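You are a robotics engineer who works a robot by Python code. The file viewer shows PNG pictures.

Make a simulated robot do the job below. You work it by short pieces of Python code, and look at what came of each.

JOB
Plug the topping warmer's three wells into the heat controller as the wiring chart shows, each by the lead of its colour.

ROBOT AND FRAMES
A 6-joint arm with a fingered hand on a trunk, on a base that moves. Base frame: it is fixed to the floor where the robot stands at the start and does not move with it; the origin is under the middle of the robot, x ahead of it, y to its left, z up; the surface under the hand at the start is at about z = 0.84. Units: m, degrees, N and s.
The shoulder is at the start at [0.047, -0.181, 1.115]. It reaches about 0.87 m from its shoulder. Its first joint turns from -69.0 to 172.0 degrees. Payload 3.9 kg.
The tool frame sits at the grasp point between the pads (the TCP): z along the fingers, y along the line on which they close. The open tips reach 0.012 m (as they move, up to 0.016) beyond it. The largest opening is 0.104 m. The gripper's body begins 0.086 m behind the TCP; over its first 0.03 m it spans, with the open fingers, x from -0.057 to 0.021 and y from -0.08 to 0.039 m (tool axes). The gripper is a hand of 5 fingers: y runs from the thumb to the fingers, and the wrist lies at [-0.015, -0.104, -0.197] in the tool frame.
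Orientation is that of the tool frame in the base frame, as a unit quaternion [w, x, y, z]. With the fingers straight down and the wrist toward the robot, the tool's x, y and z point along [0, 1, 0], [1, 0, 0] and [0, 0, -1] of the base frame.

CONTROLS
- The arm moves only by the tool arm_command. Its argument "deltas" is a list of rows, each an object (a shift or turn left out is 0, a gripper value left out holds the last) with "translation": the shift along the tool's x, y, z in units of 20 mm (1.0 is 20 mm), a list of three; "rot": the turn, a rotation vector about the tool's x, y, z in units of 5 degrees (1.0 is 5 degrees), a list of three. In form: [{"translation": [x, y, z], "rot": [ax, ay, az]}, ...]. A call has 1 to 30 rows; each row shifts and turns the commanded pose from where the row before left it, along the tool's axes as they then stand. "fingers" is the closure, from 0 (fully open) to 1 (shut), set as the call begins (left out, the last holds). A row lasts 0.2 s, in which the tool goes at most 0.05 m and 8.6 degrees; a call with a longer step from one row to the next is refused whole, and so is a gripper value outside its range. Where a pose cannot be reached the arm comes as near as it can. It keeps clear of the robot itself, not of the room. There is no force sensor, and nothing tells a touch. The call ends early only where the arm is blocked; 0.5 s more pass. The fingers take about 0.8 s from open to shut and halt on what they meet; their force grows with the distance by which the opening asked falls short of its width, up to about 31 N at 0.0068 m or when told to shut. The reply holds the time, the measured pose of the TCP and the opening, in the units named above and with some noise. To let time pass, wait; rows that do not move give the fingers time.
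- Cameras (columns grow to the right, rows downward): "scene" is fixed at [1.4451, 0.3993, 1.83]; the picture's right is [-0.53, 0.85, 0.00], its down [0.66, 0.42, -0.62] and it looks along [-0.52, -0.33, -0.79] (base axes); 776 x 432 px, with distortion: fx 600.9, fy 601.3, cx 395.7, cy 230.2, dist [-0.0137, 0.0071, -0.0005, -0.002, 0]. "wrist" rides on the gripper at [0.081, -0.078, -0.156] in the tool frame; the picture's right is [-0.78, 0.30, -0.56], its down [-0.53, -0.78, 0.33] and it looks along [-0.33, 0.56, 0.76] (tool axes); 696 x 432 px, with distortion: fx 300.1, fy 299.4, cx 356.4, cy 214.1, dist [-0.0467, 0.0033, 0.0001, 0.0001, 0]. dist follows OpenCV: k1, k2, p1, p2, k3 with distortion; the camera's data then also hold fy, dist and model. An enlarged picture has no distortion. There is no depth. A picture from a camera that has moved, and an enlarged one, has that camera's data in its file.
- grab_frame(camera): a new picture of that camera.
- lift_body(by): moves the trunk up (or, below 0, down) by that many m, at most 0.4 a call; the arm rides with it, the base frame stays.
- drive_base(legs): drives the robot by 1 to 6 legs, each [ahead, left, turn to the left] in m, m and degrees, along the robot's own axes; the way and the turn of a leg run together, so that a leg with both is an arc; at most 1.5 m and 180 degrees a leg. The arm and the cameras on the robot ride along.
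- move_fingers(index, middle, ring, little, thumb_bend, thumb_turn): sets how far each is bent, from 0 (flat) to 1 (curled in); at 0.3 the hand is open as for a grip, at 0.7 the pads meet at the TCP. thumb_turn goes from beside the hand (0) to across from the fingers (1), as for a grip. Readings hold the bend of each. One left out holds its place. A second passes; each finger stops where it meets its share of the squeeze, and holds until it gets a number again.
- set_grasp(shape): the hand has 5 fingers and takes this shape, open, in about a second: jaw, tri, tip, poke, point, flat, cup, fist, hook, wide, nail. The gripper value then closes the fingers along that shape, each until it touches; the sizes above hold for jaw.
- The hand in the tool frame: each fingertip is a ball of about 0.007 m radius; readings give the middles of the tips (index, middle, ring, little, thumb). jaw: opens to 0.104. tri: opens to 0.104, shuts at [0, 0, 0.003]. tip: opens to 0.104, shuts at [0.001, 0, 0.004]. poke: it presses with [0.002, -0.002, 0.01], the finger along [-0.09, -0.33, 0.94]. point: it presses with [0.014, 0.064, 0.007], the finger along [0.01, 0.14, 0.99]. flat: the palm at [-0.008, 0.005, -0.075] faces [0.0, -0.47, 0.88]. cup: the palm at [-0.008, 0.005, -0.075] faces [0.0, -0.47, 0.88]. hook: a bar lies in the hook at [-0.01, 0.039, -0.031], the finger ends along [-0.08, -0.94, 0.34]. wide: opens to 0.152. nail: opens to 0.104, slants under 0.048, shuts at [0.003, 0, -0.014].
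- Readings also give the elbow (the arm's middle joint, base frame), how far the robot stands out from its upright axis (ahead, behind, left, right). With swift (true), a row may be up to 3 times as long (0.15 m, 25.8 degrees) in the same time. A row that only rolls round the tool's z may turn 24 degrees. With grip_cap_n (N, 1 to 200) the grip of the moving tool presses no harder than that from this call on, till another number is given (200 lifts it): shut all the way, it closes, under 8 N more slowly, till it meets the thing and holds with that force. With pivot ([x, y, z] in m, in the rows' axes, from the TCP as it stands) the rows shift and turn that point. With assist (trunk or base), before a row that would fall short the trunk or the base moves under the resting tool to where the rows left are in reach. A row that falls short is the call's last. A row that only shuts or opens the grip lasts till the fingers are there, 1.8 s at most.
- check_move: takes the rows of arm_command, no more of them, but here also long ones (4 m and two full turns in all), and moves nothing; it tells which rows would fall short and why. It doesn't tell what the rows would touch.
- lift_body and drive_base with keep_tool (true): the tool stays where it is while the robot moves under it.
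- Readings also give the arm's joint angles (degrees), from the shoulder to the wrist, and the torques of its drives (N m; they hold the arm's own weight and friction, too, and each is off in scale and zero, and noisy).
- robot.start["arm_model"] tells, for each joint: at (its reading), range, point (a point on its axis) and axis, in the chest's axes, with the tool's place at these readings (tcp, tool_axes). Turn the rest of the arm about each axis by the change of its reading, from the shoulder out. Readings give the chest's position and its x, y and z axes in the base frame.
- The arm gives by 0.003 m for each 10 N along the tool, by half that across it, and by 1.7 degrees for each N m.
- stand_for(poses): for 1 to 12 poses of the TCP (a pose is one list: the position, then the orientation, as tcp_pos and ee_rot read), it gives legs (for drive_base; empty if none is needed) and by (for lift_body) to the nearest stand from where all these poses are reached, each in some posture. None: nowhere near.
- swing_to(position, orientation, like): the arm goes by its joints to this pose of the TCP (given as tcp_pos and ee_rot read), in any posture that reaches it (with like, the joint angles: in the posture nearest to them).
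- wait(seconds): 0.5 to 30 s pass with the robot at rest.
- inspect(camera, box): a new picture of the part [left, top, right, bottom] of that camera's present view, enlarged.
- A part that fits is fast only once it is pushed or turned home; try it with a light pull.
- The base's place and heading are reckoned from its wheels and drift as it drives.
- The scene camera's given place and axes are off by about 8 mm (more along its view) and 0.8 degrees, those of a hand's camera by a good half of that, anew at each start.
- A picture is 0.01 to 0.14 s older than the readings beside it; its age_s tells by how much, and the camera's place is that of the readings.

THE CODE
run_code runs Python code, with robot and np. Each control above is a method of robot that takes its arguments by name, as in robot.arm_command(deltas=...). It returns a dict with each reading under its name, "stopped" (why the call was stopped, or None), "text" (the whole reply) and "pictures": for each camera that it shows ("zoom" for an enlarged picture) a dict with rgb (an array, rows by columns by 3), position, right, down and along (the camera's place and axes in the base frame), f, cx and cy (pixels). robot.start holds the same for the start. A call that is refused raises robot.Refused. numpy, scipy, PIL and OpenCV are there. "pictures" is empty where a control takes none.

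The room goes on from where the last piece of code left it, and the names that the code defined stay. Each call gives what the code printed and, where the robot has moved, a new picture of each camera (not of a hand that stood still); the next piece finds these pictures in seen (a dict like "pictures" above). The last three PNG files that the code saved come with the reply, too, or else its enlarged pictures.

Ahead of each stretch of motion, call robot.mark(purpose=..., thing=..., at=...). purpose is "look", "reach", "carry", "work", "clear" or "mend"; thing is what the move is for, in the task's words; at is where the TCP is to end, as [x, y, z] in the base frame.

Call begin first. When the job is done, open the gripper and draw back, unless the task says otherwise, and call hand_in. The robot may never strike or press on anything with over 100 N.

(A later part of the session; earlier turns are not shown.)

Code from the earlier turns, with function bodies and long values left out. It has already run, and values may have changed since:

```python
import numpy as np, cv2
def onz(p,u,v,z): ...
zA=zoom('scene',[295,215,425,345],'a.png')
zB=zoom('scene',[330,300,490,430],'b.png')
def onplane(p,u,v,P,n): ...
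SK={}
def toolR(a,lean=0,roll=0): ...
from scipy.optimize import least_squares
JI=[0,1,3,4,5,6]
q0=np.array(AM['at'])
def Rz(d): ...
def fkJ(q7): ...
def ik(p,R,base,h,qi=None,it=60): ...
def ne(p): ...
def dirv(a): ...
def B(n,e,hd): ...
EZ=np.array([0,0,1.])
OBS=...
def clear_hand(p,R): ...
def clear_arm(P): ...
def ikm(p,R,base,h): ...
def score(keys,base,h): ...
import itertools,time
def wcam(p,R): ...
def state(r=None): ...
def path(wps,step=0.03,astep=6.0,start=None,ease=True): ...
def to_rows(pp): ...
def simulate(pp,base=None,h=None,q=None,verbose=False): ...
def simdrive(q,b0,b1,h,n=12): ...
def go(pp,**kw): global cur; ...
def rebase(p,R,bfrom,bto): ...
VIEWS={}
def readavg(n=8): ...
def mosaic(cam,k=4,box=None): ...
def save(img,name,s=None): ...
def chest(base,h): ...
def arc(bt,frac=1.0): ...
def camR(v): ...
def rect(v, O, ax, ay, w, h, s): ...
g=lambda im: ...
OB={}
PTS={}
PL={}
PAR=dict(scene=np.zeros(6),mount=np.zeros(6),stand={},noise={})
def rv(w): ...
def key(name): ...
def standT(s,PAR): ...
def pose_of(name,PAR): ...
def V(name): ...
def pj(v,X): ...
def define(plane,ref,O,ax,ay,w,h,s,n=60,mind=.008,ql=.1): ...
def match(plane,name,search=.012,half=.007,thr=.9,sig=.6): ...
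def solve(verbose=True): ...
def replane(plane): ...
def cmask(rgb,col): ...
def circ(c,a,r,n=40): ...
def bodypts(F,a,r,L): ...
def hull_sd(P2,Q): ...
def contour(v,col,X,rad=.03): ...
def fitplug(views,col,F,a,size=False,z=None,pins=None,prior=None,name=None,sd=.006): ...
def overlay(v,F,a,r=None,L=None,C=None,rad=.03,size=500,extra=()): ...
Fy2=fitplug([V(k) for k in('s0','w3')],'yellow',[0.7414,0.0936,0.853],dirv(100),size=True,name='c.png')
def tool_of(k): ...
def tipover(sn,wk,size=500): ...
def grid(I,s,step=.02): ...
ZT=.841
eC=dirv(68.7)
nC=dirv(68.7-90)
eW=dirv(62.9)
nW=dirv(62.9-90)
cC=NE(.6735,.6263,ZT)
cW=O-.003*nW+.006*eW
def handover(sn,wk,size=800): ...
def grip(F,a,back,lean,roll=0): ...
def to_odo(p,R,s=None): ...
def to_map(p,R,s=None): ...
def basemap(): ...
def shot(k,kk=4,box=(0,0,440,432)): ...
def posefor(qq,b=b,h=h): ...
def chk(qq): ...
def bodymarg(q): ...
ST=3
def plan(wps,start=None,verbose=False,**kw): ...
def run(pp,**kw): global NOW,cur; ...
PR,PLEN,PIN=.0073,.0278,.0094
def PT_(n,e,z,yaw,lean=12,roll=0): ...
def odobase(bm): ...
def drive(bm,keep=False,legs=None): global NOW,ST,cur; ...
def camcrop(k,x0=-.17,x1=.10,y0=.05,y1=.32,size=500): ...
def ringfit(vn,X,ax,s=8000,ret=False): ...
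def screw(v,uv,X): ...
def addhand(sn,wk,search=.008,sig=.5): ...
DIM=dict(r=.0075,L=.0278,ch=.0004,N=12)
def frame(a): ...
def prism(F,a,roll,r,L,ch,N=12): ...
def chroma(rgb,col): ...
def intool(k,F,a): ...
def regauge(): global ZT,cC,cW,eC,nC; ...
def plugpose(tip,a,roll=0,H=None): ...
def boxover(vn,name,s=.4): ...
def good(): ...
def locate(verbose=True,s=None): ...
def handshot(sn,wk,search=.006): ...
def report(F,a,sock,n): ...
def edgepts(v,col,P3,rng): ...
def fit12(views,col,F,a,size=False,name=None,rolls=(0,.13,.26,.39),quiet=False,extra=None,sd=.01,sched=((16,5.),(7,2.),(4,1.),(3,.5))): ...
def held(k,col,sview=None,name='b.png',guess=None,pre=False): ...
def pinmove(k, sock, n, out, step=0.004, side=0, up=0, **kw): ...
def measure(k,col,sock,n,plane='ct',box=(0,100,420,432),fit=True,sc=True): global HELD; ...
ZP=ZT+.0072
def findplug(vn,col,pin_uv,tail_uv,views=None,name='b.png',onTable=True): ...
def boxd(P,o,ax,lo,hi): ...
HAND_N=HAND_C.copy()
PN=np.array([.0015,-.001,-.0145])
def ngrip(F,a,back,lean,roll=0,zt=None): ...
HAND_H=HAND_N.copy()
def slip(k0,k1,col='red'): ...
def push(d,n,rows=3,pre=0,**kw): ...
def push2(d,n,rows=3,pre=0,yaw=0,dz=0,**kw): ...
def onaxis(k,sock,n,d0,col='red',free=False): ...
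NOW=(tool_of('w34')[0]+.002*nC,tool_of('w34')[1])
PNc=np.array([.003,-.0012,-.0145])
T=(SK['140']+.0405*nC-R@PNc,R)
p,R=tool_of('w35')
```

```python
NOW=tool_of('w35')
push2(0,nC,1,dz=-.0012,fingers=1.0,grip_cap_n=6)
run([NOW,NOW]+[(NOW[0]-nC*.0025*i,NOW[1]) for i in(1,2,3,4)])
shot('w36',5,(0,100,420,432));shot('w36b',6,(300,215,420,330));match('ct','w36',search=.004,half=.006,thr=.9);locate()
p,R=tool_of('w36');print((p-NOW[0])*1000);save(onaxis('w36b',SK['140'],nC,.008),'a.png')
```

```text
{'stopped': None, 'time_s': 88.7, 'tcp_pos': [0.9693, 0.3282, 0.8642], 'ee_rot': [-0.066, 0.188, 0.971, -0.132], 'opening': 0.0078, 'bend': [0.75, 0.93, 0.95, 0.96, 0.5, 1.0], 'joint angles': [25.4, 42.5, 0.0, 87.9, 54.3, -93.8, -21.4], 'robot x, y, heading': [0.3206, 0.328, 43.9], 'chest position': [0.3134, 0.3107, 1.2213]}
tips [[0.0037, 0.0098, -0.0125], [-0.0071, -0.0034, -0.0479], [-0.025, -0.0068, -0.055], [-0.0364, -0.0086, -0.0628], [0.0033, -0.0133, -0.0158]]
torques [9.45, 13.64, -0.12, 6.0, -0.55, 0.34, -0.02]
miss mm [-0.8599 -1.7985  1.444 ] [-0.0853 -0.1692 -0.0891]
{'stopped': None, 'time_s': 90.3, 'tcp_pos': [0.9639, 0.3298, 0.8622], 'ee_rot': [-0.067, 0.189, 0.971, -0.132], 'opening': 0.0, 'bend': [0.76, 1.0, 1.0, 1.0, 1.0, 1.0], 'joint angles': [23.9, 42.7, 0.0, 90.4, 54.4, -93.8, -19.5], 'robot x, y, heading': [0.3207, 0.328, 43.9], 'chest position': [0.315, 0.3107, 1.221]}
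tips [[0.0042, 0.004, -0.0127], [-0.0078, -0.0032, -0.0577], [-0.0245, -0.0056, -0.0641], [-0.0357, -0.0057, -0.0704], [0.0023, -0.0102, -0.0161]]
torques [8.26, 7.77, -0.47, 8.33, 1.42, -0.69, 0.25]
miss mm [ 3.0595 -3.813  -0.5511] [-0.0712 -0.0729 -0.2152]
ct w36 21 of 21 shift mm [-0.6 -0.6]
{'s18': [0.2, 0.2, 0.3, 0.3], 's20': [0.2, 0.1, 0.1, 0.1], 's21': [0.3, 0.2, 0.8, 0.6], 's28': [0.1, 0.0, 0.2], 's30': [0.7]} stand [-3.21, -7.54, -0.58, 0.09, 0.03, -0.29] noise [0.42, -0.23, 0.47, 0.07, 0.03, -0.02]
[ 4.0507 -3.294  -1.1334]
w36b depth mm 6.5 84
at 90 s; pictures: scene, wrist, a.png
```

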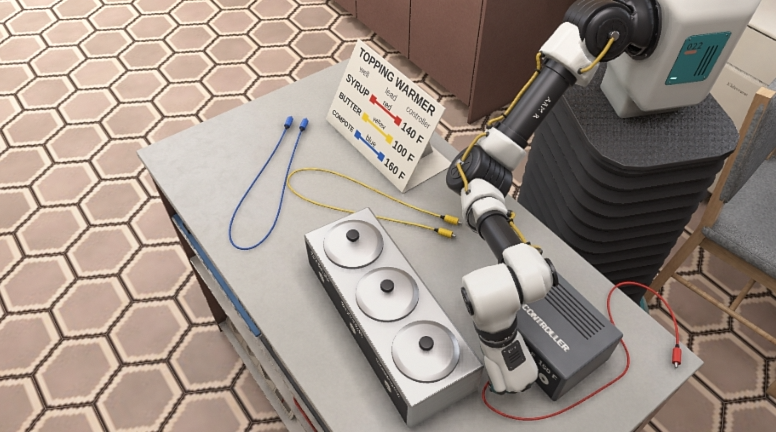

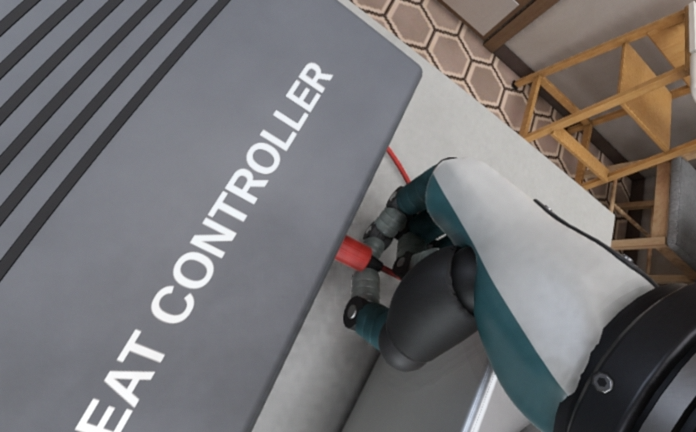

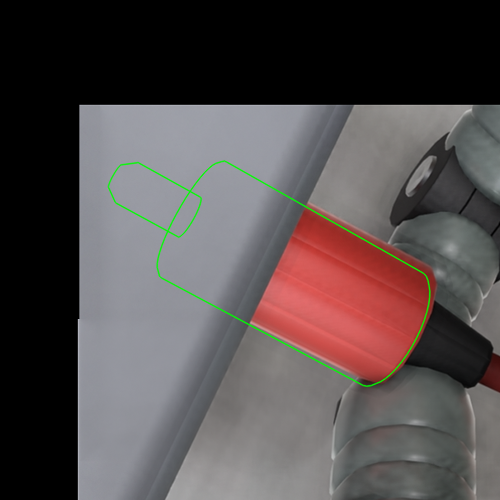

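```python
push2(.0045,nC,3,dz=.0007)
shot('w37',5,(0,100,420,432));shot('w37b',6,(300,215,420,330));match('ct','w37',search=.004,half=.006,thr=.9);VIEWS['s37']=mosaic('scene',6,(470,270,600,410));addhand('s37','w37');locate()
p,R=tool_of('w37');print((p-NOW[0])*1000);save(onaxis('w37b',SK['140'],nC,.008),'a.png')
def boxshift(sn,plane='ct'):
    match(plane,sn,search=.003,half=.006,thr=.93)
    for k in [k for k in OB if k[0]==sn]:del OB[k]
boxshift('s37')
```

```text
{'stopped': None, 'time_s': 91.2, 'tcp_pos': [0.9608, 0.3304, 0.8617], 'ee_rot': [-0.067, 0.19, 0.97, -0.133], 'opening': 0.0, 'bend': [0.76, 1.0, 1.0, 1.0, 1.0, 1.0], 'joint angles': [23.2, 42.9, 0.0, 91.6, 54.4, -93.8, -18.6], 'robot x, y, heading': [0.3206, 0.328, 43.9], 'chest position': [0.3173, 0.3114, 1.2229]}
tips [[0.0042, 0.004, -0.0127], [-0.008, -0.002, -0.0588], [-0.0249, -0.005, -0.0647], [-0.0369, -0.0053, -0.0713], [0.0019, -0.009, -0.0164]]
torques [7.78, 5.92, -0.39, 9.18, 2.25, -1.03, 0.37]
miss mm [ 4.1761 -4.8139 -1.7569] [-0.2029 -0.0588 -0.3388]
ct w37 22 of 22 shift mm [ 0.5 -0.1]
{'s18': [0.2, 0.2, 0.3, 0.3], 's20': [0.2, 0.1, 0.1, 0.1], 's21': [0.3, 0.2, 0.8, 0.6], 's28': [0.1, 0.0, 0.2], 's30': [0.7]} stand [-3.21, -7.56, -0.59, 0.08, 0.03, -0.29] noise [-0.2, 0.38, 0.16, 0.01, -0.05, -0.1]
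[ 5.2964 -4.1499 -2.249 ]
w37b depth mm 9.0 91
ct s37 25 of 25 shift mm [ 0.  -0.1]
at 91 s; pictures: scene, wrist, a.png
```

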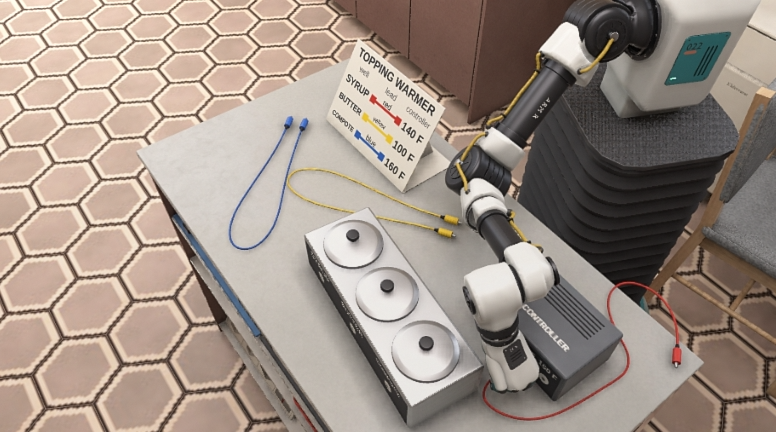

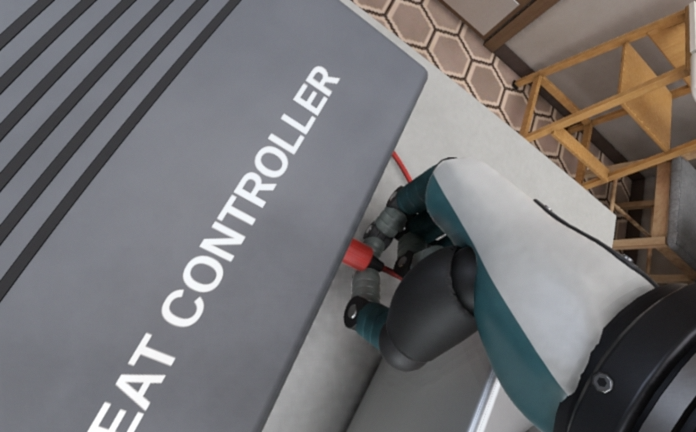

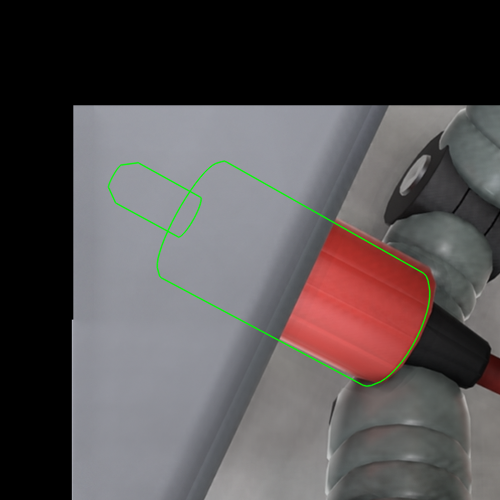

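```python
def onaxis(k,sock,n,d0,col='red'):
    v=V(k);e_=np.cross(EZ,n);x=np.array([d0,0.])
    mk=lambda x:prism(sock+(PIN-x[0])*n+x[1]*e_,-n,.2,DIM['r'],DIM['L'],DIM['ch']);best=None
    for d in np.arange(d0-.004,d0+.0041,.001):
        x=np.array([d,0.])
        for rng,c in((14,4),(6,1.5)):
            E=edgepts(v,col,mk(x),rng)
            if len(E)<10:break
            x=least_squares(lambda x:np.r_[hull_sd(pj(v,mk(x)),E),x[1]/.002],x,loss='cauchy',f_scale=c,x_scale=.001).x
        else:
            sc=np.exp(-(hull_sd(pj(v,mk(x)),E)/2)**2).sum()
            if best is None or sc>best[0]:best=(sc,x)
    x=best[1];print(k,'depth mm %.2f side %.2f'%tuple(x*1000),round(best[0]));return overlay(v,sock+(PIN-x[0])*n+x[1]*e_,-n,rad=.028)
push2(.0035,nC,2)
shot('w38',5,(0,100,420,432));shot('w38b',6,(300,215,420,330));match('ct','w38',search=.004,half=.006,thr=.9);locate(False)
p,R=tool_of('w38');print((p-NOW[0])*1000);save(np.hstack([onaxis(k,SK['140'],nC,d) for k,d in(('w35b',.006),('w36b',.007),('w37b',.009),('w38b',.01))]),'a.png')
```

```text
{'stopped': None, 'time_s': 92.0, 'tcp_pos': [0.9581, 0.3323, 0.8614], 'ee_rot': [-0.068, 0.191, 0.97, -0.133], 'opening': 0.0, 'bend': [0.76, 1.0, 1.0, 1.0, 1.0, 1.0], 'joint angles': [22.7, 42.8, 0.0, 92.6, 54.4, -93.9, -17.9], 'robot x, y, heading': [0.3207, 0.328, 43.9], 'chest position': [0.3175, 0.3117, 1.2229]}
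tips [[0.0036, 0.0045, -0.013], [-0.008, -0.002, -0.0588], [-0.0249, -0.005, -0.0647], [-0.0369, -0.0053, -0.0713], [0.0019, -0.009, -0.0164]]
torques [7.43, 6.25, -0.3, 9.44, 2.17, -1.13, 0.32]
miss mm [ 4.7366 -4.191  -2.0651] [-0.1902  0.0391 -0.4599]
ct w38 13 of 13 shift mm [ 1.1 -3.6]
[ 7.4744 -6.8182 -2.215 ]
w35b depth mm 6.03 side -0.56 230
w36b depth mm 6.24 side 0.56 149
w37b depth mm 8.79 side 0.56 130
w38b depth mm 8.92 side 0.01 148
at 92 s; pictures: scene, wrist, a.png
```

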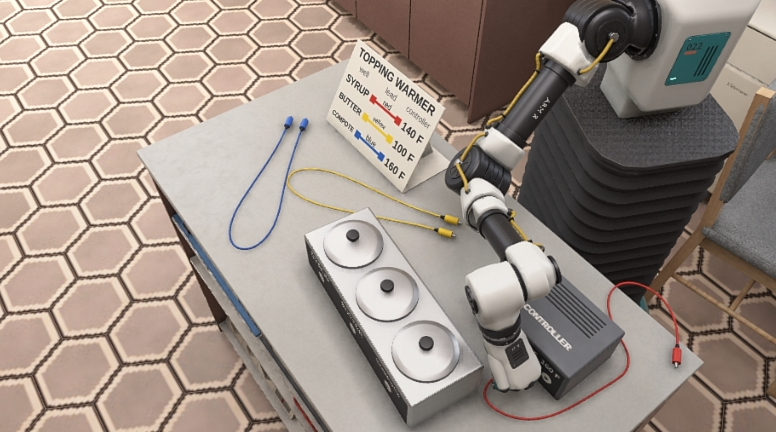

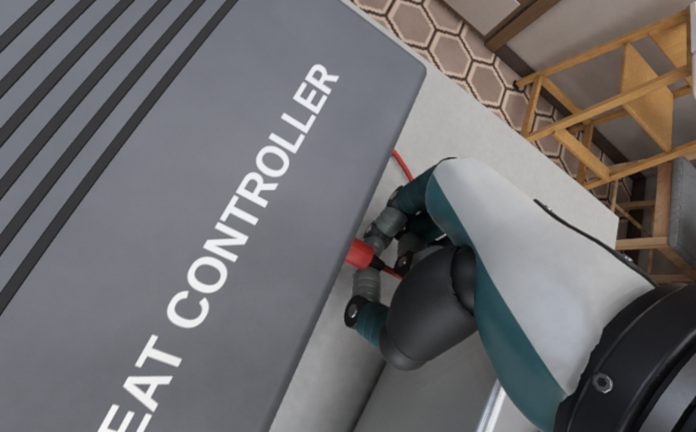

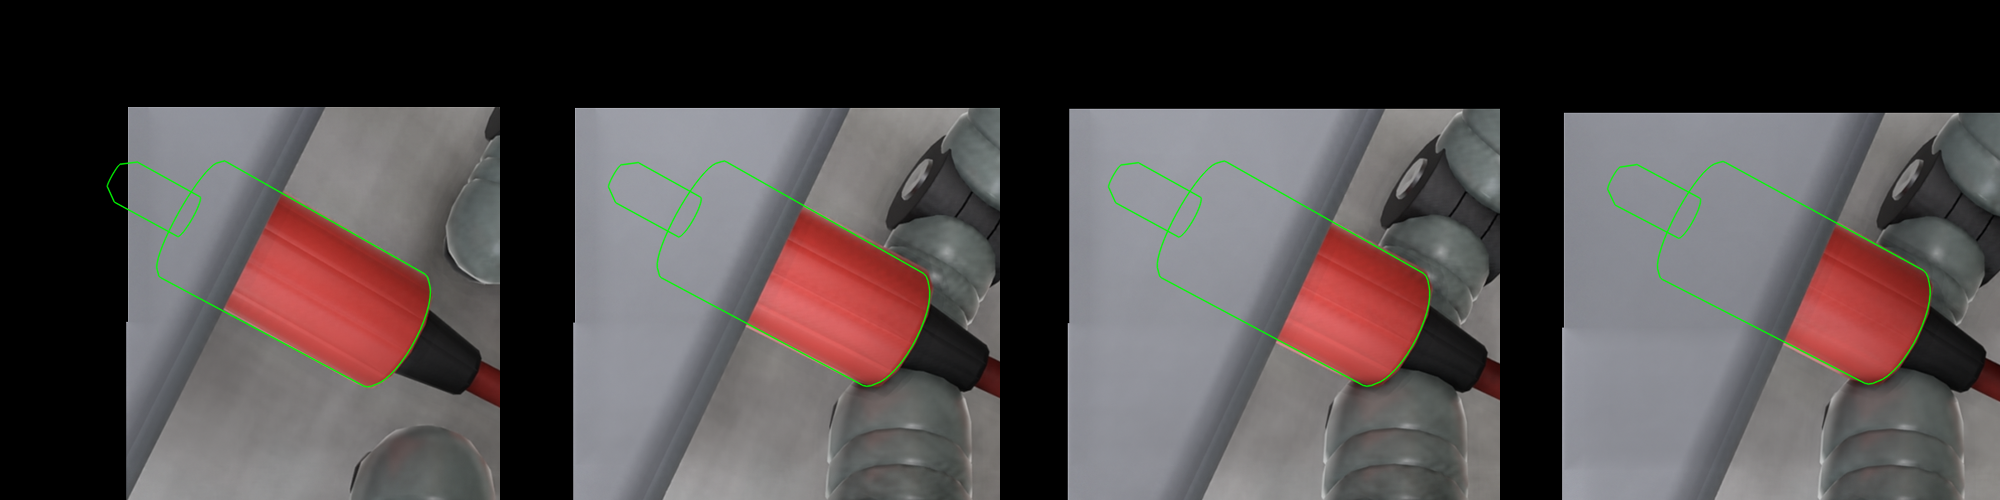

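```python
for k in [k for k in OB if k[0] in('w38','w38b')]:del OB[k]
locate(False)
robot.mark(purpose='clear',thing='red lead plug in 140 F',at=[float(x) for x in NOW[0]+.012*nC+[0,0,.1]])
p0_=NOW
pp=[NOW,(NOW[0]+.006*nC,NOW[1]),(NOW[0]+.012*nC+[0,0,-.001],NOW[1])]
pp+=path([(pp[-1][0]+[0,0,.03],pp[-1][1],.015),PT_(.76,.66,.985,135,5,-8)+(.035,),PT_(.70,.70,1.0,105,5,0)+(.035,)],start=pp[-1],astep=7)[1:]
HAND=HAND_N;simulate(pp,basemap());print(robot.check_move(deltas=to_rows(pp))['text'].split('\n')[0])
run(pp,fingers=.74)
VIEWS['s39']=mosaic('scene',6,(450,240,710,432));save(VIEWS['s39'],'a.png',.7)
```

```text
rows 13 err,marg,arm,hand,dq [np.float64(0.0001), 6, (0.04, 'ctrl', 13), (0.0084, 'ctrl', 3, 0), 14] end q [  26.   26.  121.   13. -109.   36.]
every row is in reach
{'stopped': None, 'time_s': 95.1, 'tcp_pos': [0.905, 0.4097, 1.0], 'ee_rot': [-0.033, 0.607, 0.793, 0.029], 'opening': 0.0272, 'bend': [0.71, 0.93, 0.95, 0.96, 0.5, 1.0], 'joint angles': [26.3, 24.5, 0.0, 122.6, 11.2, -110.6, 35.2], 'robot x, y, heading': [0.3206, 0.328, 43.9], 'chest position': [0.3125, 0.3122, 1.2212]}
tips [[0.0024, 0.0214, -0.0135], [-0.0095, -0.0034, -0.0474], [-0.0246, -0.0072, -0.0551], [-0.0367, -0.0084, -0.0618], [0.0022, -0.0215, -0.0145]]
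torques [9.1, 7.12, -0.43, 4.9, -0.72, 0.49, -0.09]
miss mm [-1.9749 -0.6865 -0.4287] [ 0.1971 -0.2939 -0.1671]
at 95 s; pictures: scene, wrist, a.png
```

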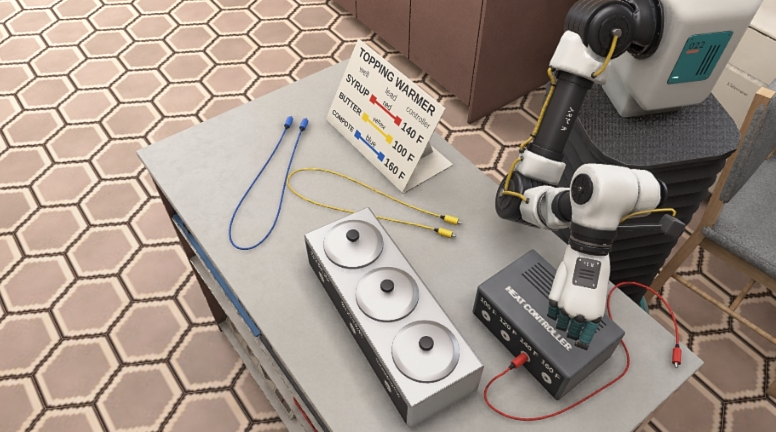

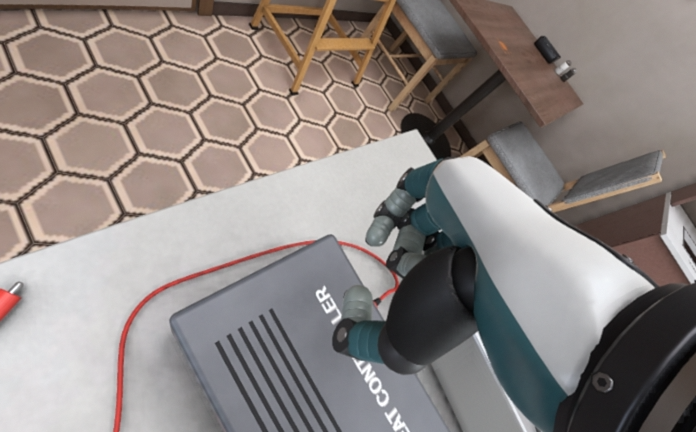

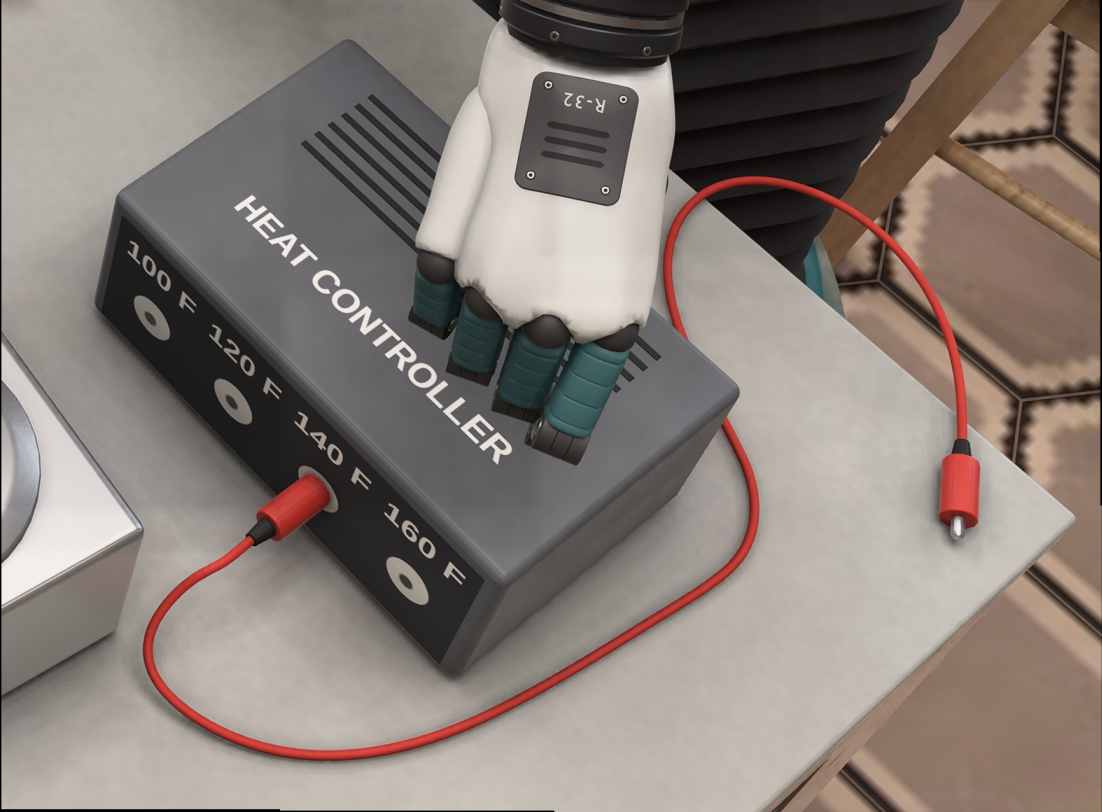

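```python
BT={'C':(np.eye(3),np.zeros(3)),'W':(np.eye(3),np.zeros(3))};OWNER={'ct':'C','cf':'C'}
_V=V
def Vref(plane):
    pl=PL[plane];v=V(pl['ref']);M,t=BT.get(OWNER.get(plane),(np.eye(3),np.zeros(3)));M0,t0=pl.get('T0',(np.eye(3),np.zeros(3)));M,t=M@M0.T,t-M@M0.T@t0
    v.update(position=M@v['position']+t,right=M@v['right'],down=M@v['down'],along=M@v['along']);return v
import inspect as _i
def match(plane,name,search=.012,half=.007,thr=.9,sig=.6,quiet=False):
    pl=PL[plane];s=pl['s'];vr=Vref(plane);v=V(name);nrm=np.cross(pl['ax'],pl['ay']);got=[]
    for nm in pl['names']:
        OB.pop((name,nm),None)
        X=onplane(vr,*OB[(pl['ref'],nm)][0],PTS[nm],nrm);uv=pj(v,X)[0]
        if (X-v['position'])@v['along']<.02 or not(0<uv[0]<v['rgb'].shape[1] and 0<uv[1]<v['rgb'].shape[0]):continue
        n1=int(2*half*s)//2*2+1;n2=n1+2*int(search*s)
        T=cv2.GaussianBlur(g(rect(vr,X,pl['ax'],pl['ay'],(n1+.1)/s,(n1+.1)/s,s)),(0,0),1);I=cv2.GaussianBlur(g(rect(v,X,pl['ax'],pl['ay'],(n2+.1)/s,(n2+.1)/s,s)),(0,0),1)
        C=cv2.matchTemplate(I,T,cv2.TM_CCOEFF_NORMED);j,i=np.unravel_index(C.argmax(),C.shape)
        if C[j,i]<thr or not(0<i<C.shape[1]-1 and 0<j<C.shape[0]-1):continue
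        dx=.5*(C[j,i-1]-C[j,i+1])/(C[j,i-1]-2*C[j,i]+C[j,i+1]);dy=.5*(C[j-1,i]-C[j+1,i])/(C[j-1,i]-2*C[j,i]+C[j+1,i])
        d=np.array([i+dx-(C.shape[1]-1)/2,j+dy-(C.shape[0]-1)/2])/s;got.append((nm,X,d,C[j,i]))
    if not got: print(plane,name,'none');return
    D=np.array([x[2] for x in got]);W=np.array([x[3] for x in got])
    sc=[(W*(np.linalg.norm(D-d,axis=1)<.003)).sum() for d in D];d0=D[int(np.argmax(sc))];n=0
    for nm,X,d,c in got:
        if np.linalg.norm(d-d0)<.0045: OB[(name,nm)]=(pj(v,X+d[0]*pl['ax']+d[1]*pl['ay'])[0],sig);n+=1
    if not quiet:print(plane,name,n,'of',len(got),'shift mm',np.round(d0*1000,1))
def movebox(which,M,t):
    global cC,nC,eC,cW,nW,eW
    M0,t0=BT[which];BT[which]=(M@M0,M@t0+t)
    for pn,pl in PL.items():
        if OWNER.get(pn)==which:
            pl['ax']=M@pl['ax'];pl['ay']=M@pl['ay']
            for n in pl['names']:PTS[n]=M@PTS[n]+t
    ks=('100','120','140','160') if which=='C' else('syrup','butter','compote')
    for k in ks:
        SK[k]=M@SK[k]+t
        for pre in('ring','hole'):
            if pre+k in PTS:PTS[pre+k]=M@PTS[pre+k]+t
    if which=='C':cC=M@cC+t;nC=M@nC;eC=M@eC
    else:cW=M@cW+t;nW=M@nW;eW=M@eW
    setobs()
def setobs():
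    OBS.update(warmer=(cW,[nW,eW,EZ],[-.069,-.194,0],[.069,.194,.093]),lids=(cW,[nW,eW,EZ],'cyl',(.056,.098)),lids2=(cW,[nW,eW,EZ],'cyl',(.042,.104)),knobs=(cW,[nW,eW,EZ],'cyl',(.013,.125)),ctrl=(cC,[nC,eC,EZ],[-.07,-.11,0],[.07,.11,.095]))
def trackbox(sn,which='C',planes=('ct','cf'),search=.007):
    v=V(sn)
    for it in range(2):
        for pl in planes: match(pl,sn,search=search if it==0 else .002,half=.006,thr=.9,quiet=True)
        L=[(PTS[k[1]],OB.pop(k)[0]) for k in list(OB) if k[0]==sn];X=np.array([a[0] for a in L]);U=np.array([a[1] for a in L]);c=X.mean(0)
        f=lambda x:(pj(v,(X-c)@Rz(x[2]*1000).T+c+[x[0],x[1],0])-U).ravel();s=least_squares(f,np.zeros(3),loss='cauchy',x_scale=.001);x=s.x;M=Rz(x[2]*1000)
        print(which,'moved mm',np.round(ne([x[0],x[1],0])[:2]*1000,2),'deg %.2f'%(x[2]*1000),len(L),'res',np.round(np.median(np.abs(s.fun)),2));movebox(which,M,c-M@c+[x[0],x[1],0])
def newstand():
    global ST
    PAR['stand'][ST+1]=PAR['stand'][ST].copy();ST+=1
trackbox('s39');newstand();print({k:ne(SK[k]) for k in('100','140','160')})
a1=onaxis('s39',SK['140'],nC,.009)
Fr1=findplug('s39','red',(958/.7,538/.7),(962/.7,455/.7),onTable=True);save(a1,'a.png')
```

```text
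C moved mm [-3.32  1.18] deg 1.13 36 res 0.2
C moved mm [0.01 0.01] deg 0.05 46 res 0.16
{'100': array([0.7431, 0.5517, 0.8771]), '140': array([0.7417, 0.6517, 0.8769]), '160': array([0.7409, 0.7018, 0.8767])}
s39 depth mm 9.35 side -0.17 135
red front [0.7741 0.5729 0.8447] ne [0.5173 0.8123 0.8447] yaw 14.0 pitch -0.3 r 0.0073 L 0.0278
red front ne [0.5174 0.8124 0.8447] yaw 13.7 pitch 0.7 roll 11 r 0.00740 L 0.02790 cost 0.201 [139] [ 0. -0.]
at 95 s; pictures: b.png, a.png
```

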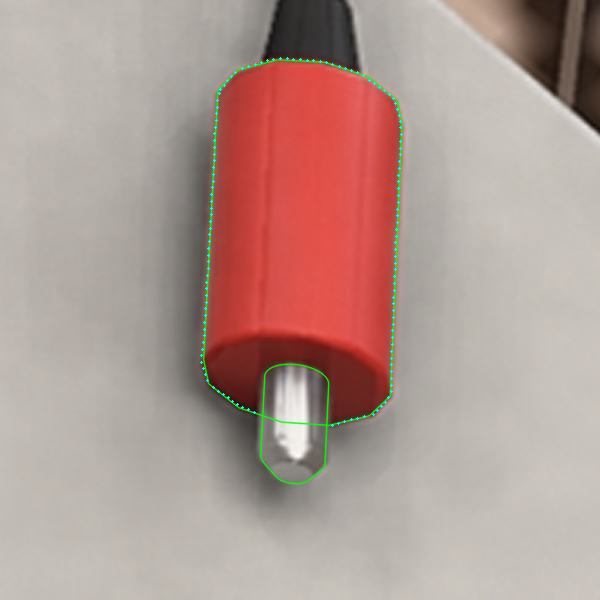

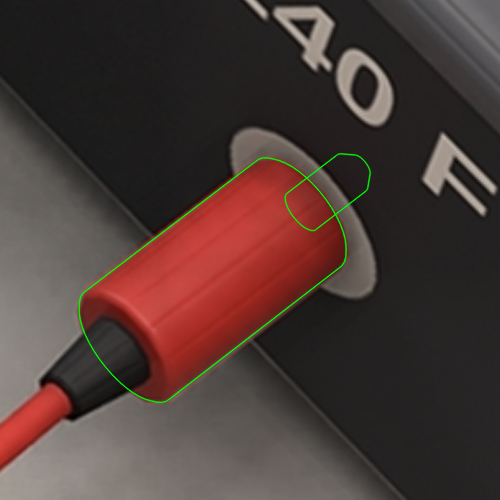

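```python
vs=V('s0');ZS=.8769;RW={}
for k,uv,z in(('syrup',(259,208),zA),('butter',(362,380),zA),('compote',(313,288),zB)):
    u=np.array([vs['cx']+vs['f']*(uv[0]-z['cx'])/z['f'],vs['cy']+vs['f']*(uv[1]-z['cy'])/z['f']]);X=onz(vs,*u,ZS)
    for it in range(2):
        a,b_,sz=ringfit('s0',X,eW);X=onz(vs,*a,ZS)
    RW[k]=a;SK[k]=X;print(k,ne(X),sz)
d=SK['compote']-SK['syrup'];print(np.linalg.norm(d),np.degrees(np.arctan2(d[1],d[0])),(SK['butter']-(SK['compote']+SK['syrup'])/2)*1000)
eW=d/np.linalg.norm(d);nW=np.cross(eW,EZ);print('model face offset',(SK['butter']-cW)@nW,(SK['butter']-cW)@eW)
vC=Vref('ct')
save(np.vstack([grid(rect(vs,SK['butter'],eW,-EZ,.42,.14,3000),3000,.01),grid(rect(vC,SK['120'],eC,-EZ,.42,.14,3000),3000,.01)]),'a.png')
```

```text
syrup [0.9376 0.307  0.8769] [21.8 22.1]
butter [0.9511 0.4317 0.8769] [21.9 22. ]
compote [0.9645 0.5562 0.8769] [21.9 22. ]
0.2506600624127604 62.84545188913614 [0.0744 0.1079 0.    ]
model face offset 0.06980447376259873 0.0008684795736908754
at 95 s; pictures: a.png
```

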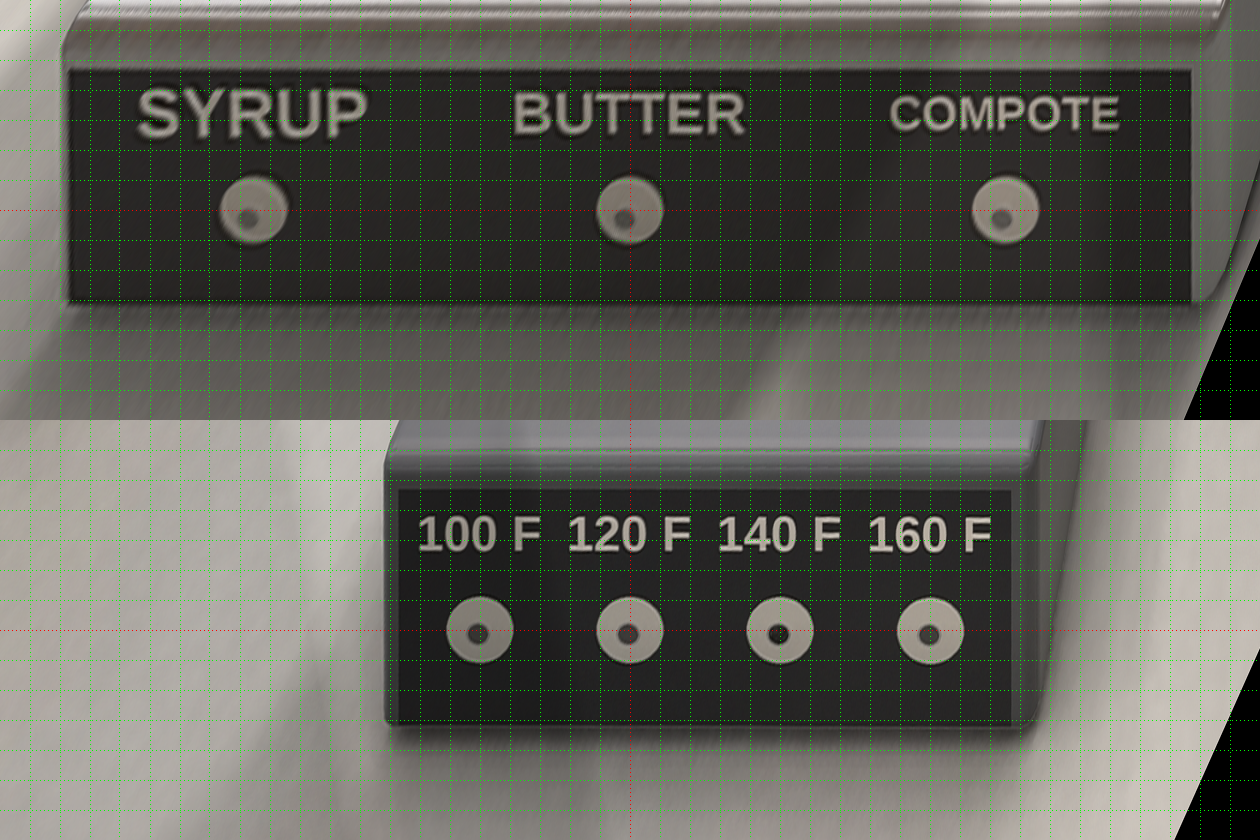

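```python
cW=SK['butter']-.0698*nW;cW[2]=ZT;setobs()
def ikm(p,R,base,h):
    best=None
    for qi in (q0,[50,65,0,40,85,-85,-65],[35,-10,0,95,-50,-95,50],[20,60,0,95,90,-60,-25],[50,0,0,60,-40,-100,110]):
        q,e,m,P=ik(p,R,base,h,qi,40)
        if e<1e-3 and q[1]<88 and (best is None or m>best[2]): best=(q,e,m,P)
        if best and best[2]>5:break
    return best
HAND=HAND_N
def search(targets,es,hds,hs,ns=(.18,),top=6):
    res=[]
    for n_,e_,hd,h in itertools.product(ns,es,hds,hs):
        out=[]
        for T in targets:
            b_=ikm(*T,B(n_,e_,hd),h)
            if b_ is None:break
            ca=clear_arm(b_[3]);out.append((min(b_[2],bodymarg(b_[0])*2,ca[0]*500,(80-b_[0][1])),np.round(b_[0][JI]).astype(int).tolist(),ca))
        else: res.append((round(min(o[0] for o in out),1),n_,e_,hd,h,[o[1:] for o in out]))
    for x in sorted(res,reverse=True)[:top]:print(x)
    if not res:print('none')
G=ngrip(*Fr1,.018,6,zt=ZT+.0082)
search([G,(G[0]+[0,0,.05],G[1])],(.3,.36,.42),(60,70,80,90),(.05,.1,.15))
def nailpose(sock,n,out,lean,roll):
    R=toolR(-n,lean,roll);return sock+out*n-R@PN,R
for lean,roll in((5,0),(5,-12),(10,0),(10,15)):
    print('syrup',lean,roll,clear_hand(*nailpose(SK['syrup'],nW,.018,lean,roll)));search([nailpose(SK['syrup'],nW,.04,lean,roll)],(.2,.25,.3,.35),(35,45,55),(-.08,-.03,.02,.06),top=3)
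```

```text
(np.float64(2.4), 0.18, 0.3, 60, 0.15, [([58, -8, 15, -30, -101, 148], (0.151, 'table')), ([53, -9, 33, -33, -113, 141], (0.198, 'table'))])
(np.float64(-5.9), 0.18, 0.3, 70, 0.15, [([44, 1, 42, -26, -113, 143], (0.151, 'table')), ([44, 1, 51, -28, -121, 139], (0.176, 'table'))])
(np.float64(-6.6), 0.18, 0.36, 60, 0.15, [([37, -9, 53, -36, -115, 137], (0.151, 'table')), ([38, -9, 60, -39, -122, 132], (0.168, 'table'))])
(np.float64(-7.3), 0.18, 0.3, 60, 0.1, [([52, -9, 41, -34, -116, 139], (0.151, 'table')), ([53, -9, 48, -37, -122, 134], (0.165, 'table'))])
(np.float64(-10.9), 0.18, 0.42, 60, 0.15, [([25, -9, 72, -40, -120, 131], (0.141, 'table')), ([27, -9, 78, -44, -126, 125], (0.146, 'table'))])
(np.float64(-13.5), 0.18, 0.3, 80, 0.15, [([34, 11, 58, -16, -121, 145], (0.138, 'table')), ([35, 12, 65, -17, -128, 141], (0.139, 'table'))])
syrup 5 0 [(0.0055, 'warmer', 2), (0.0201, 'lids', 3)]
(10.5, 0.18, 0.35, 35, -0.03, [([77, 63, 25, 59, -101, -74], (0.021, 'sign'))])
(np.float64(5.3), 0.18, 0.3, 45, 0.02, [([39, 75, 35, 92, -88, -68], (0.012, 'sign'))])
(np.float64(4.5), 0.18, 0.2, 55, 0.06, [([27, 76, 31, 100, -78, -67], (0.044, 'sign'))])
syrup 5 -12 [(0.0043, 'warmer', 3), (0.0237, 'lids', 3)]
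(10.5, 0.18, 0.3, 45, 0.02, [([52, 69, 33, 67, -94, -65], (0.021, 'sign'))])
(np.float64(9.0), 0.18, 0.35, 45, 0.02, [([57, 71, 24, 63, -95, -74], (0.062, 'sign'))])
(np.float64(5.1), 0.18, 0.35, 35, -0.08, [([87, 60, 31, 42, -110, -69], (0.038, 'sign'))])
syrup 10 0 [(0.0093, 'warmer', 0), (0.0256, 'lids', 3)]
(np.float64(-3.0), 0.18, 0.25, 55, -0.03, [([47, 83, 22, 91, -96, -68], (0.004, 'sign'))])
(-9.0, 0.18, 0.2, 55, -0.03, [([41, 82, 31, 97, -91, -60], (-0.018, 'sign'))])
(-16.5, 0.18, 0.25, 45, -0.08, [([74, 71, 34, 68, -105, -59], (-0.033, 'sign'))])
syrup 10 15 [(0.0093, 'warmer', 0), (0.0238, 'lids', 3)]
(-7.5, 0.18, 0.2, 55, -0.03, [([29, 85, 23, 123, -87, -72], (-0.015, 'sign'))])
(-11.0, 0.18, 0.25, 45, -0.03, [([66, 72, 22, 86, -96, -72], (-0.022, 'sign'))])
(-16.0, 0.18, 0.2, 45, -0.03, [([58, 70, 32, 92, -91, -64], (-0.032, 'sign'))])
at 95 s; pictures: none, as the robot has not moved
```

```python
def force(r1,r0):
    q=np.array(r1['joint angles']);p,R,J,P=fkJ(q);cR=np.array(r1['chest axes']).T;dt=(np.array(r1['joint torques'])-r0['joint torques'])[JI]
    c=p+R@PN;A=J[3:].T;Jp=np.cross(A,c-P);w=1/np.array([1.2,1.5,.7,.25,.2,.08]);F=np.linalg.lstsq(Jp*w[:,None],dt*w,rcond=None)[0];return np.round(ne(cR@F),1)
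for k in('w30','w31','w32','w33','w34'):print(k,force(VIEWS[k]['reading'],VIEWS['w29']['reading']))
for k in('w36','w37','w38'):print(k,force(VIEWS[k]['reading'],VIEWS['w35']['reading']))
HAND=HAND_H
for lean in(0,4,8):
    print('100 F lean',lean,[clear_hand(*nailpose(SK['100'],nC,o,lean,0))[0] for o in(.031,.018,.0405)])
Fy2=fit12([V('s0'),V('w3')],'yellow',*fitplug([V('s0'),V('w3')],'yellow',*Fy2));Fy1=fit12([V('s0')],'yellow',*fitplug([V('s0')],'yellow',Fy2[0]+[-.037,-.006,0],Fy2[1],z=ZP),extra=lambda F,a:[(F[2]-ZP)/.0005,a[2]/.02])
HAND=HAND_N
Y2=ngrip(Fy2[0]+.032*dirv(10),Fy2[1],.018,6,zt=ZT+.0082);Y1=ngrip(*Fy1,.018,6,zt=ZT+.0082);print(clear_hand(*Y2),clear_hand(*Y1))
print('picks');search([Y2,Y1],(.25,.32,.4),(-20,-5,10),(.05,.1,.14),ns=(0.0,.06,.12),top=5)
print('100');search([nailpose(SK['100']-.018*nC,nC,.04,6,0),nailpose(SK['100']-.018*nC,nC,.018,6,0)],(.25,.32,.4),(-5,10,20,30),(.05,.1,.14),ns=(.06,.12,.18),top=8)
```

```text
w30 [-3.3 -0.2 -0.1]
w31 [-5.3 -0.2 -0.2]
w32 [-7.3  0.8 -2.5]
w33 [-6.8  0.  -1.5]
w34 [ 4.3  0.  -1.2]
w36 [-11.4  -0.7   2.9]
w37 [-16.   -0.9   3.7]
w38 [-15.9  -1.8   4.1]
100 F lean 0 [(0.0002, 'warmer', 8), (-0.0, 'ctrl', 2), (-0.0092, 'warmer', 8)]
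100 F lean 4 [(-0.0021, 'warmer', 8), (0.0033, 'ctrl', 2), (-0.0115, 'warmer', 8)]
100 F lean 8 [(-0.0042, 'warmer', 8), (0.0007, 'warmer', 10), (-0.0136, 'warmer', 8)]
yellow front [0.7403 0.0953 0.8441] ne [0.6569 0.3543 0.8441] yaw 99.7 pitch 1.3 r 0.0073 L 0.0278
yellow front ne [0.6567 0.3547 0.8444] yaw 100.0 pitch 0.4 roll 22 r 0.00740 L 0.02790 cost 0.128 [91, 173] [ 0.2  0.3  0.3 -0. ]
yellow front [0.7039 0.0892 0.8447] ne [0.6252 0.3355 0.8447] yaw 99.0 pitch 0.2 r 0.0073 L 0.0278
yellow front ne [0.6245 0.3354 0.8446] yaw 99.9 pitch 0.3 roll 17 r 0.00740 L 0.02790 cost 0.242 [104] [0. 0.]
[(0.0067, 'table', 11), (0.0326, 'sign', 18)] [(-0.0154, 'sign', 18), (0.0067, 'table', 11)]
picks
(-7.0, 0.12, 0.4, 10, 0.14, [([4, 27, 105, 29, -69, 9], (-0.006, 'sign')), ([-12, 36, 118, 30, -63, 19], (-0.014, 'sign'))])
(-7.0, 0.12, 0.4, -5, 0.14, [([20, 4, 92, 18, -77, -12], (0.019, 'sign')), ([8, 8, 107, 21, -79, -9], (-0.014, 'sign'))])
(-7.0, 0.12, 0.4, -5, 0.1, [([22, 4, 100, 18, -84, -9], (0.019, 'sign')), ([11, 10, 115, 22, -86, -5], (-0.014, 'sign'))])
(-7.0, 0.12, 0.4, -5, 0.05, [([27, 5, 107, 18, -93, -6], (0.019, 'sign')), ([16, 12, 122, 24, -95, -1], (-0.014, 'sign'))])
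(-7.0, 0.12, 0.4, -20, 0.14, [([29, -14, 77, 9, -75, -25], (0.026, 'sign')), ([18, -11, 95, 11, -82, -26], (-0.014, 'sign'))])
100
(np.float64(26.9), 0.06, 0.4, 30, 0.1, [([50, 35, 50, 58, -88, -57], (0.066, 'knobs')), ([42, 37, 62, 62, -88, -50], (0.078, 'sign'))])
(np.float64(26.3), 0.12, 0.4, 20, 0.14, [([46, 20, 55, 49, -87, -57], (0.066, 'knobs')), ([40, 20, 65, 50, -89, -52], (0.08, 'knobs'))])
(np.float64(26.1), 0.12, 0.32, 20, 0.14, [([61, 11, 28, 41, -76, -62], (0.066, 'knobs')), ([51, 11, 48, 41, -82, -55], (0.077, 'sign'))])
(np.float64(25.6), 0.06, 0.4, 30, 0.14, [([57, 32, 28, 53, -80, -69], (0.066, 'knobs')), ([44, 33, 51, 58, -84, -58], (0.08, 'knobs'))])
(np.float64(25.5), 0.12, 0.4, 10, 0.14, [([62, 7, 28, 40, -80, -68], (0.066, 'knobs')), ([51, 7, 48, 40, -87, -61], (0.08, 'knobs'))])
(np.float64(25.2), 0.12, 0.32, 20, 0.1, [([56, 12, 49, 41, -87, -53], (0.066, 'knobs')), ([50, 12, 60, 41, -90, -48], (0.065, 'sign'))])
(24.0, 0.12, 0.25, 20, 0.05, [([69, 6, 41, 36, -86, -50], (0.048, 'sign')), ([62, 5, 54, 35, -90, -45], (0.049, 'sign'))])
(np.float64(23.5), 0.18, 0.4, 20, 0.14, [([32, 19, 79, 50, -91, -46], (0.052, 'sign')), ([28, 19, 85, 50, -91, -42], (0.052, 'sign'))])
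at 95 s; pictures: none, as the robot has not moved
```

```python
import inspect as _ins, time
r=robot.grab_frame(camera='scene')
from PIL import Image
Image.fromarray(r['pictures']['scene']['rgb']).resize((1552,864),Image.LANCZOS).save('cur_scene.png')
```

```text
ray (p, u, v)
onz (p, u, v, z)
proj (p, X)
tri (rays)
zoom (cam, box, name=None)
vert (p, top, bot, zt=0.845)
onplane (p, u, v, P, n)
topdown (p, z=0.845, x0=0.2, x1=1.5, y0=-0.8, y1=0.8, s=600)
topdown2 (p, z, x0, x1, y0, y1, s)
B (n, e, hd)
px (x, y)
g (im)
quat (R)
Rq (q)
toolR (a, lean=0, roll=0)
least_squares (fun, x0, jac='2-point', bounds=(-inf, inf), method='trf', ftol=1e-08, xtol=1e-08, gtol=1e-08, x_scale=None, loss='linear', f_scale=1.0, diff_step=None, tr_solver=None, tr_options=None, jac_sparsity=None, max_nfev=None, verbose=0, args=(), kwargs=None, callback=None, workers=None)
fk (q7, pts=False)
rows_to (p0, R0, p1, R1)
Rz (d)
chest (base, h)
rodr (a, t)
fkJ (q7)
ik (p, R, base, h, qi=None, it=60)
NE (n, e, z=0)
ne (p)
dirv (a)
show (r)
boxd (P, o, ax, lo, hi)
clear_hand (p, R)
clear_arm (P)
ikm (p, R, base, h)
score (keys, base, h)
wcam (p, R)
state (r=None)
path (wps, step=0.03, astep=6.0, start=None, ease=True)
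to_rows (pp)
simulate (pp, base=None, h=None, q=None, verbose=False)
simdrive (q, b0, b1, h, n=12)
go (pp, **kw)
rebase (p, R, bfrom, bto)
readavg (n=8)
mosaic (cam, k=4, box=None)
save (img, name, s=None)
arc (bt, frac=1.0)
camR (v)
rect (v, O, ax, ay, w, h, s)
rv (w)
key (name)
standT (s, PAR)
pose_of (name, PAR)
V (name)
pj (v, X)
define (plane, ref, O, ax, ay, w, h, s, n=60, mind=0.008, ql=0.1)
match (plane, name, search=0.012, half=0.007, thr=0.9, sig=0.6, quiet=False)
solve (verbose=True)
replane (plane)
cmask (rgb, col)
circ (c, a, r, n=40)
bodypts (F, a, r, L)
hull_sd (P2, Q)
contour (v, col, X, rad=0.03)
fitplug (views, col, F, a, size=False, z=None, pins=None, prior=None, name=None, sd=0.006)
overlay (v, F, a, r=None, L=None, C=None, rad=0.03, size=500, extra=())
tool_of (k)
tipover (sn, wk, size=500)
grid (I, s, step=0.02)
handover (sn, wk, size=800)
grip (F, a, back, lean, roll=0)
to_odo (p, R, s=None)
to_map (p, R, s=None)
basemap ()
run (pp, **kw)
shot (k, kk=4, box=(0, 0, 440, 432))
posefor (qq, b=[0.2893, 0.246, 53.9], h=0.10299999999999998)
chk (qq)
bodymarg (q)
held (k, col, sview=None, name='b.png', guess=None, pre=False)
PT_ (n, e, z, yaw, lean=12, roll=0)
odobase (bm)
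drive (bm, keep=False, legs=None)
camcrop (k, x0=-0.17, x1=0.1, y0=0.05, y1=0.32, size=500)
ringfit (vn, X, ax, s=8000, ret=False)
screw (v, uv, X)
addhand (sn, wk, search=0.008, sig=0.5)
map_coordinates (input, coordinates, output=None, order=3, mode='constant', cval=0.0, prefilter=True)
frame (a)
prism (F, a, roll, r, L, ch, N=12)
chroma (rgb, col)
edgepts (v, col, P3, rng)
fit12 (views, col, F, a, size=False, name=None, rolls=(0, 0.13, 0.26, 0.39), quiet=False, extra=None, sd=0.01, sched=((16, 5.0), (7, 2.0), (4, 1.0), (3, 0.5)))
intool (k, F, a)
regauge ()
plugpose (tip, a, roll=0, H=None)
boxover (vn, name, s=0.4)
good ()
locate (verbose=True, s=None)
handshot (sn, wk, search=0.006)
report (F, a, sock, n)
pinmove (k, sock, n, out, step=0.004, side=0, up=0, **kw)
measure (k, col, sock, n, plane='ct', box=(0, 100, 420, 432), fit=True, sc=True)
findplug (vn, col, pin_uv, tail_uv, views=None, name='b.png', onTable=True)
ngrip (F, a, back, lean, roll=0, zt=None)
slip (k0, k1, col='red')
push (d, n, rows=3, pre=0, **kw)
push2 (d, n, rows=3, pre=0, yaw=0, dz=0, **kw)
onaxis (k, sock, n, d0, col='red')
boxshift (sn, plane='ct')
Vref (plane)
movebox (which, M, t)
setobs ()
trackbox (sn, which='C', planes=('ct', 'cf'), search=0.007)
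newstand ()
search (targets, es, hds, hs, ns=(0.18,), top=6)
nailpose (sock, n, out, lean, roll)
force (r1, r0)
at 95 s; pictures: cur_scene.png
```

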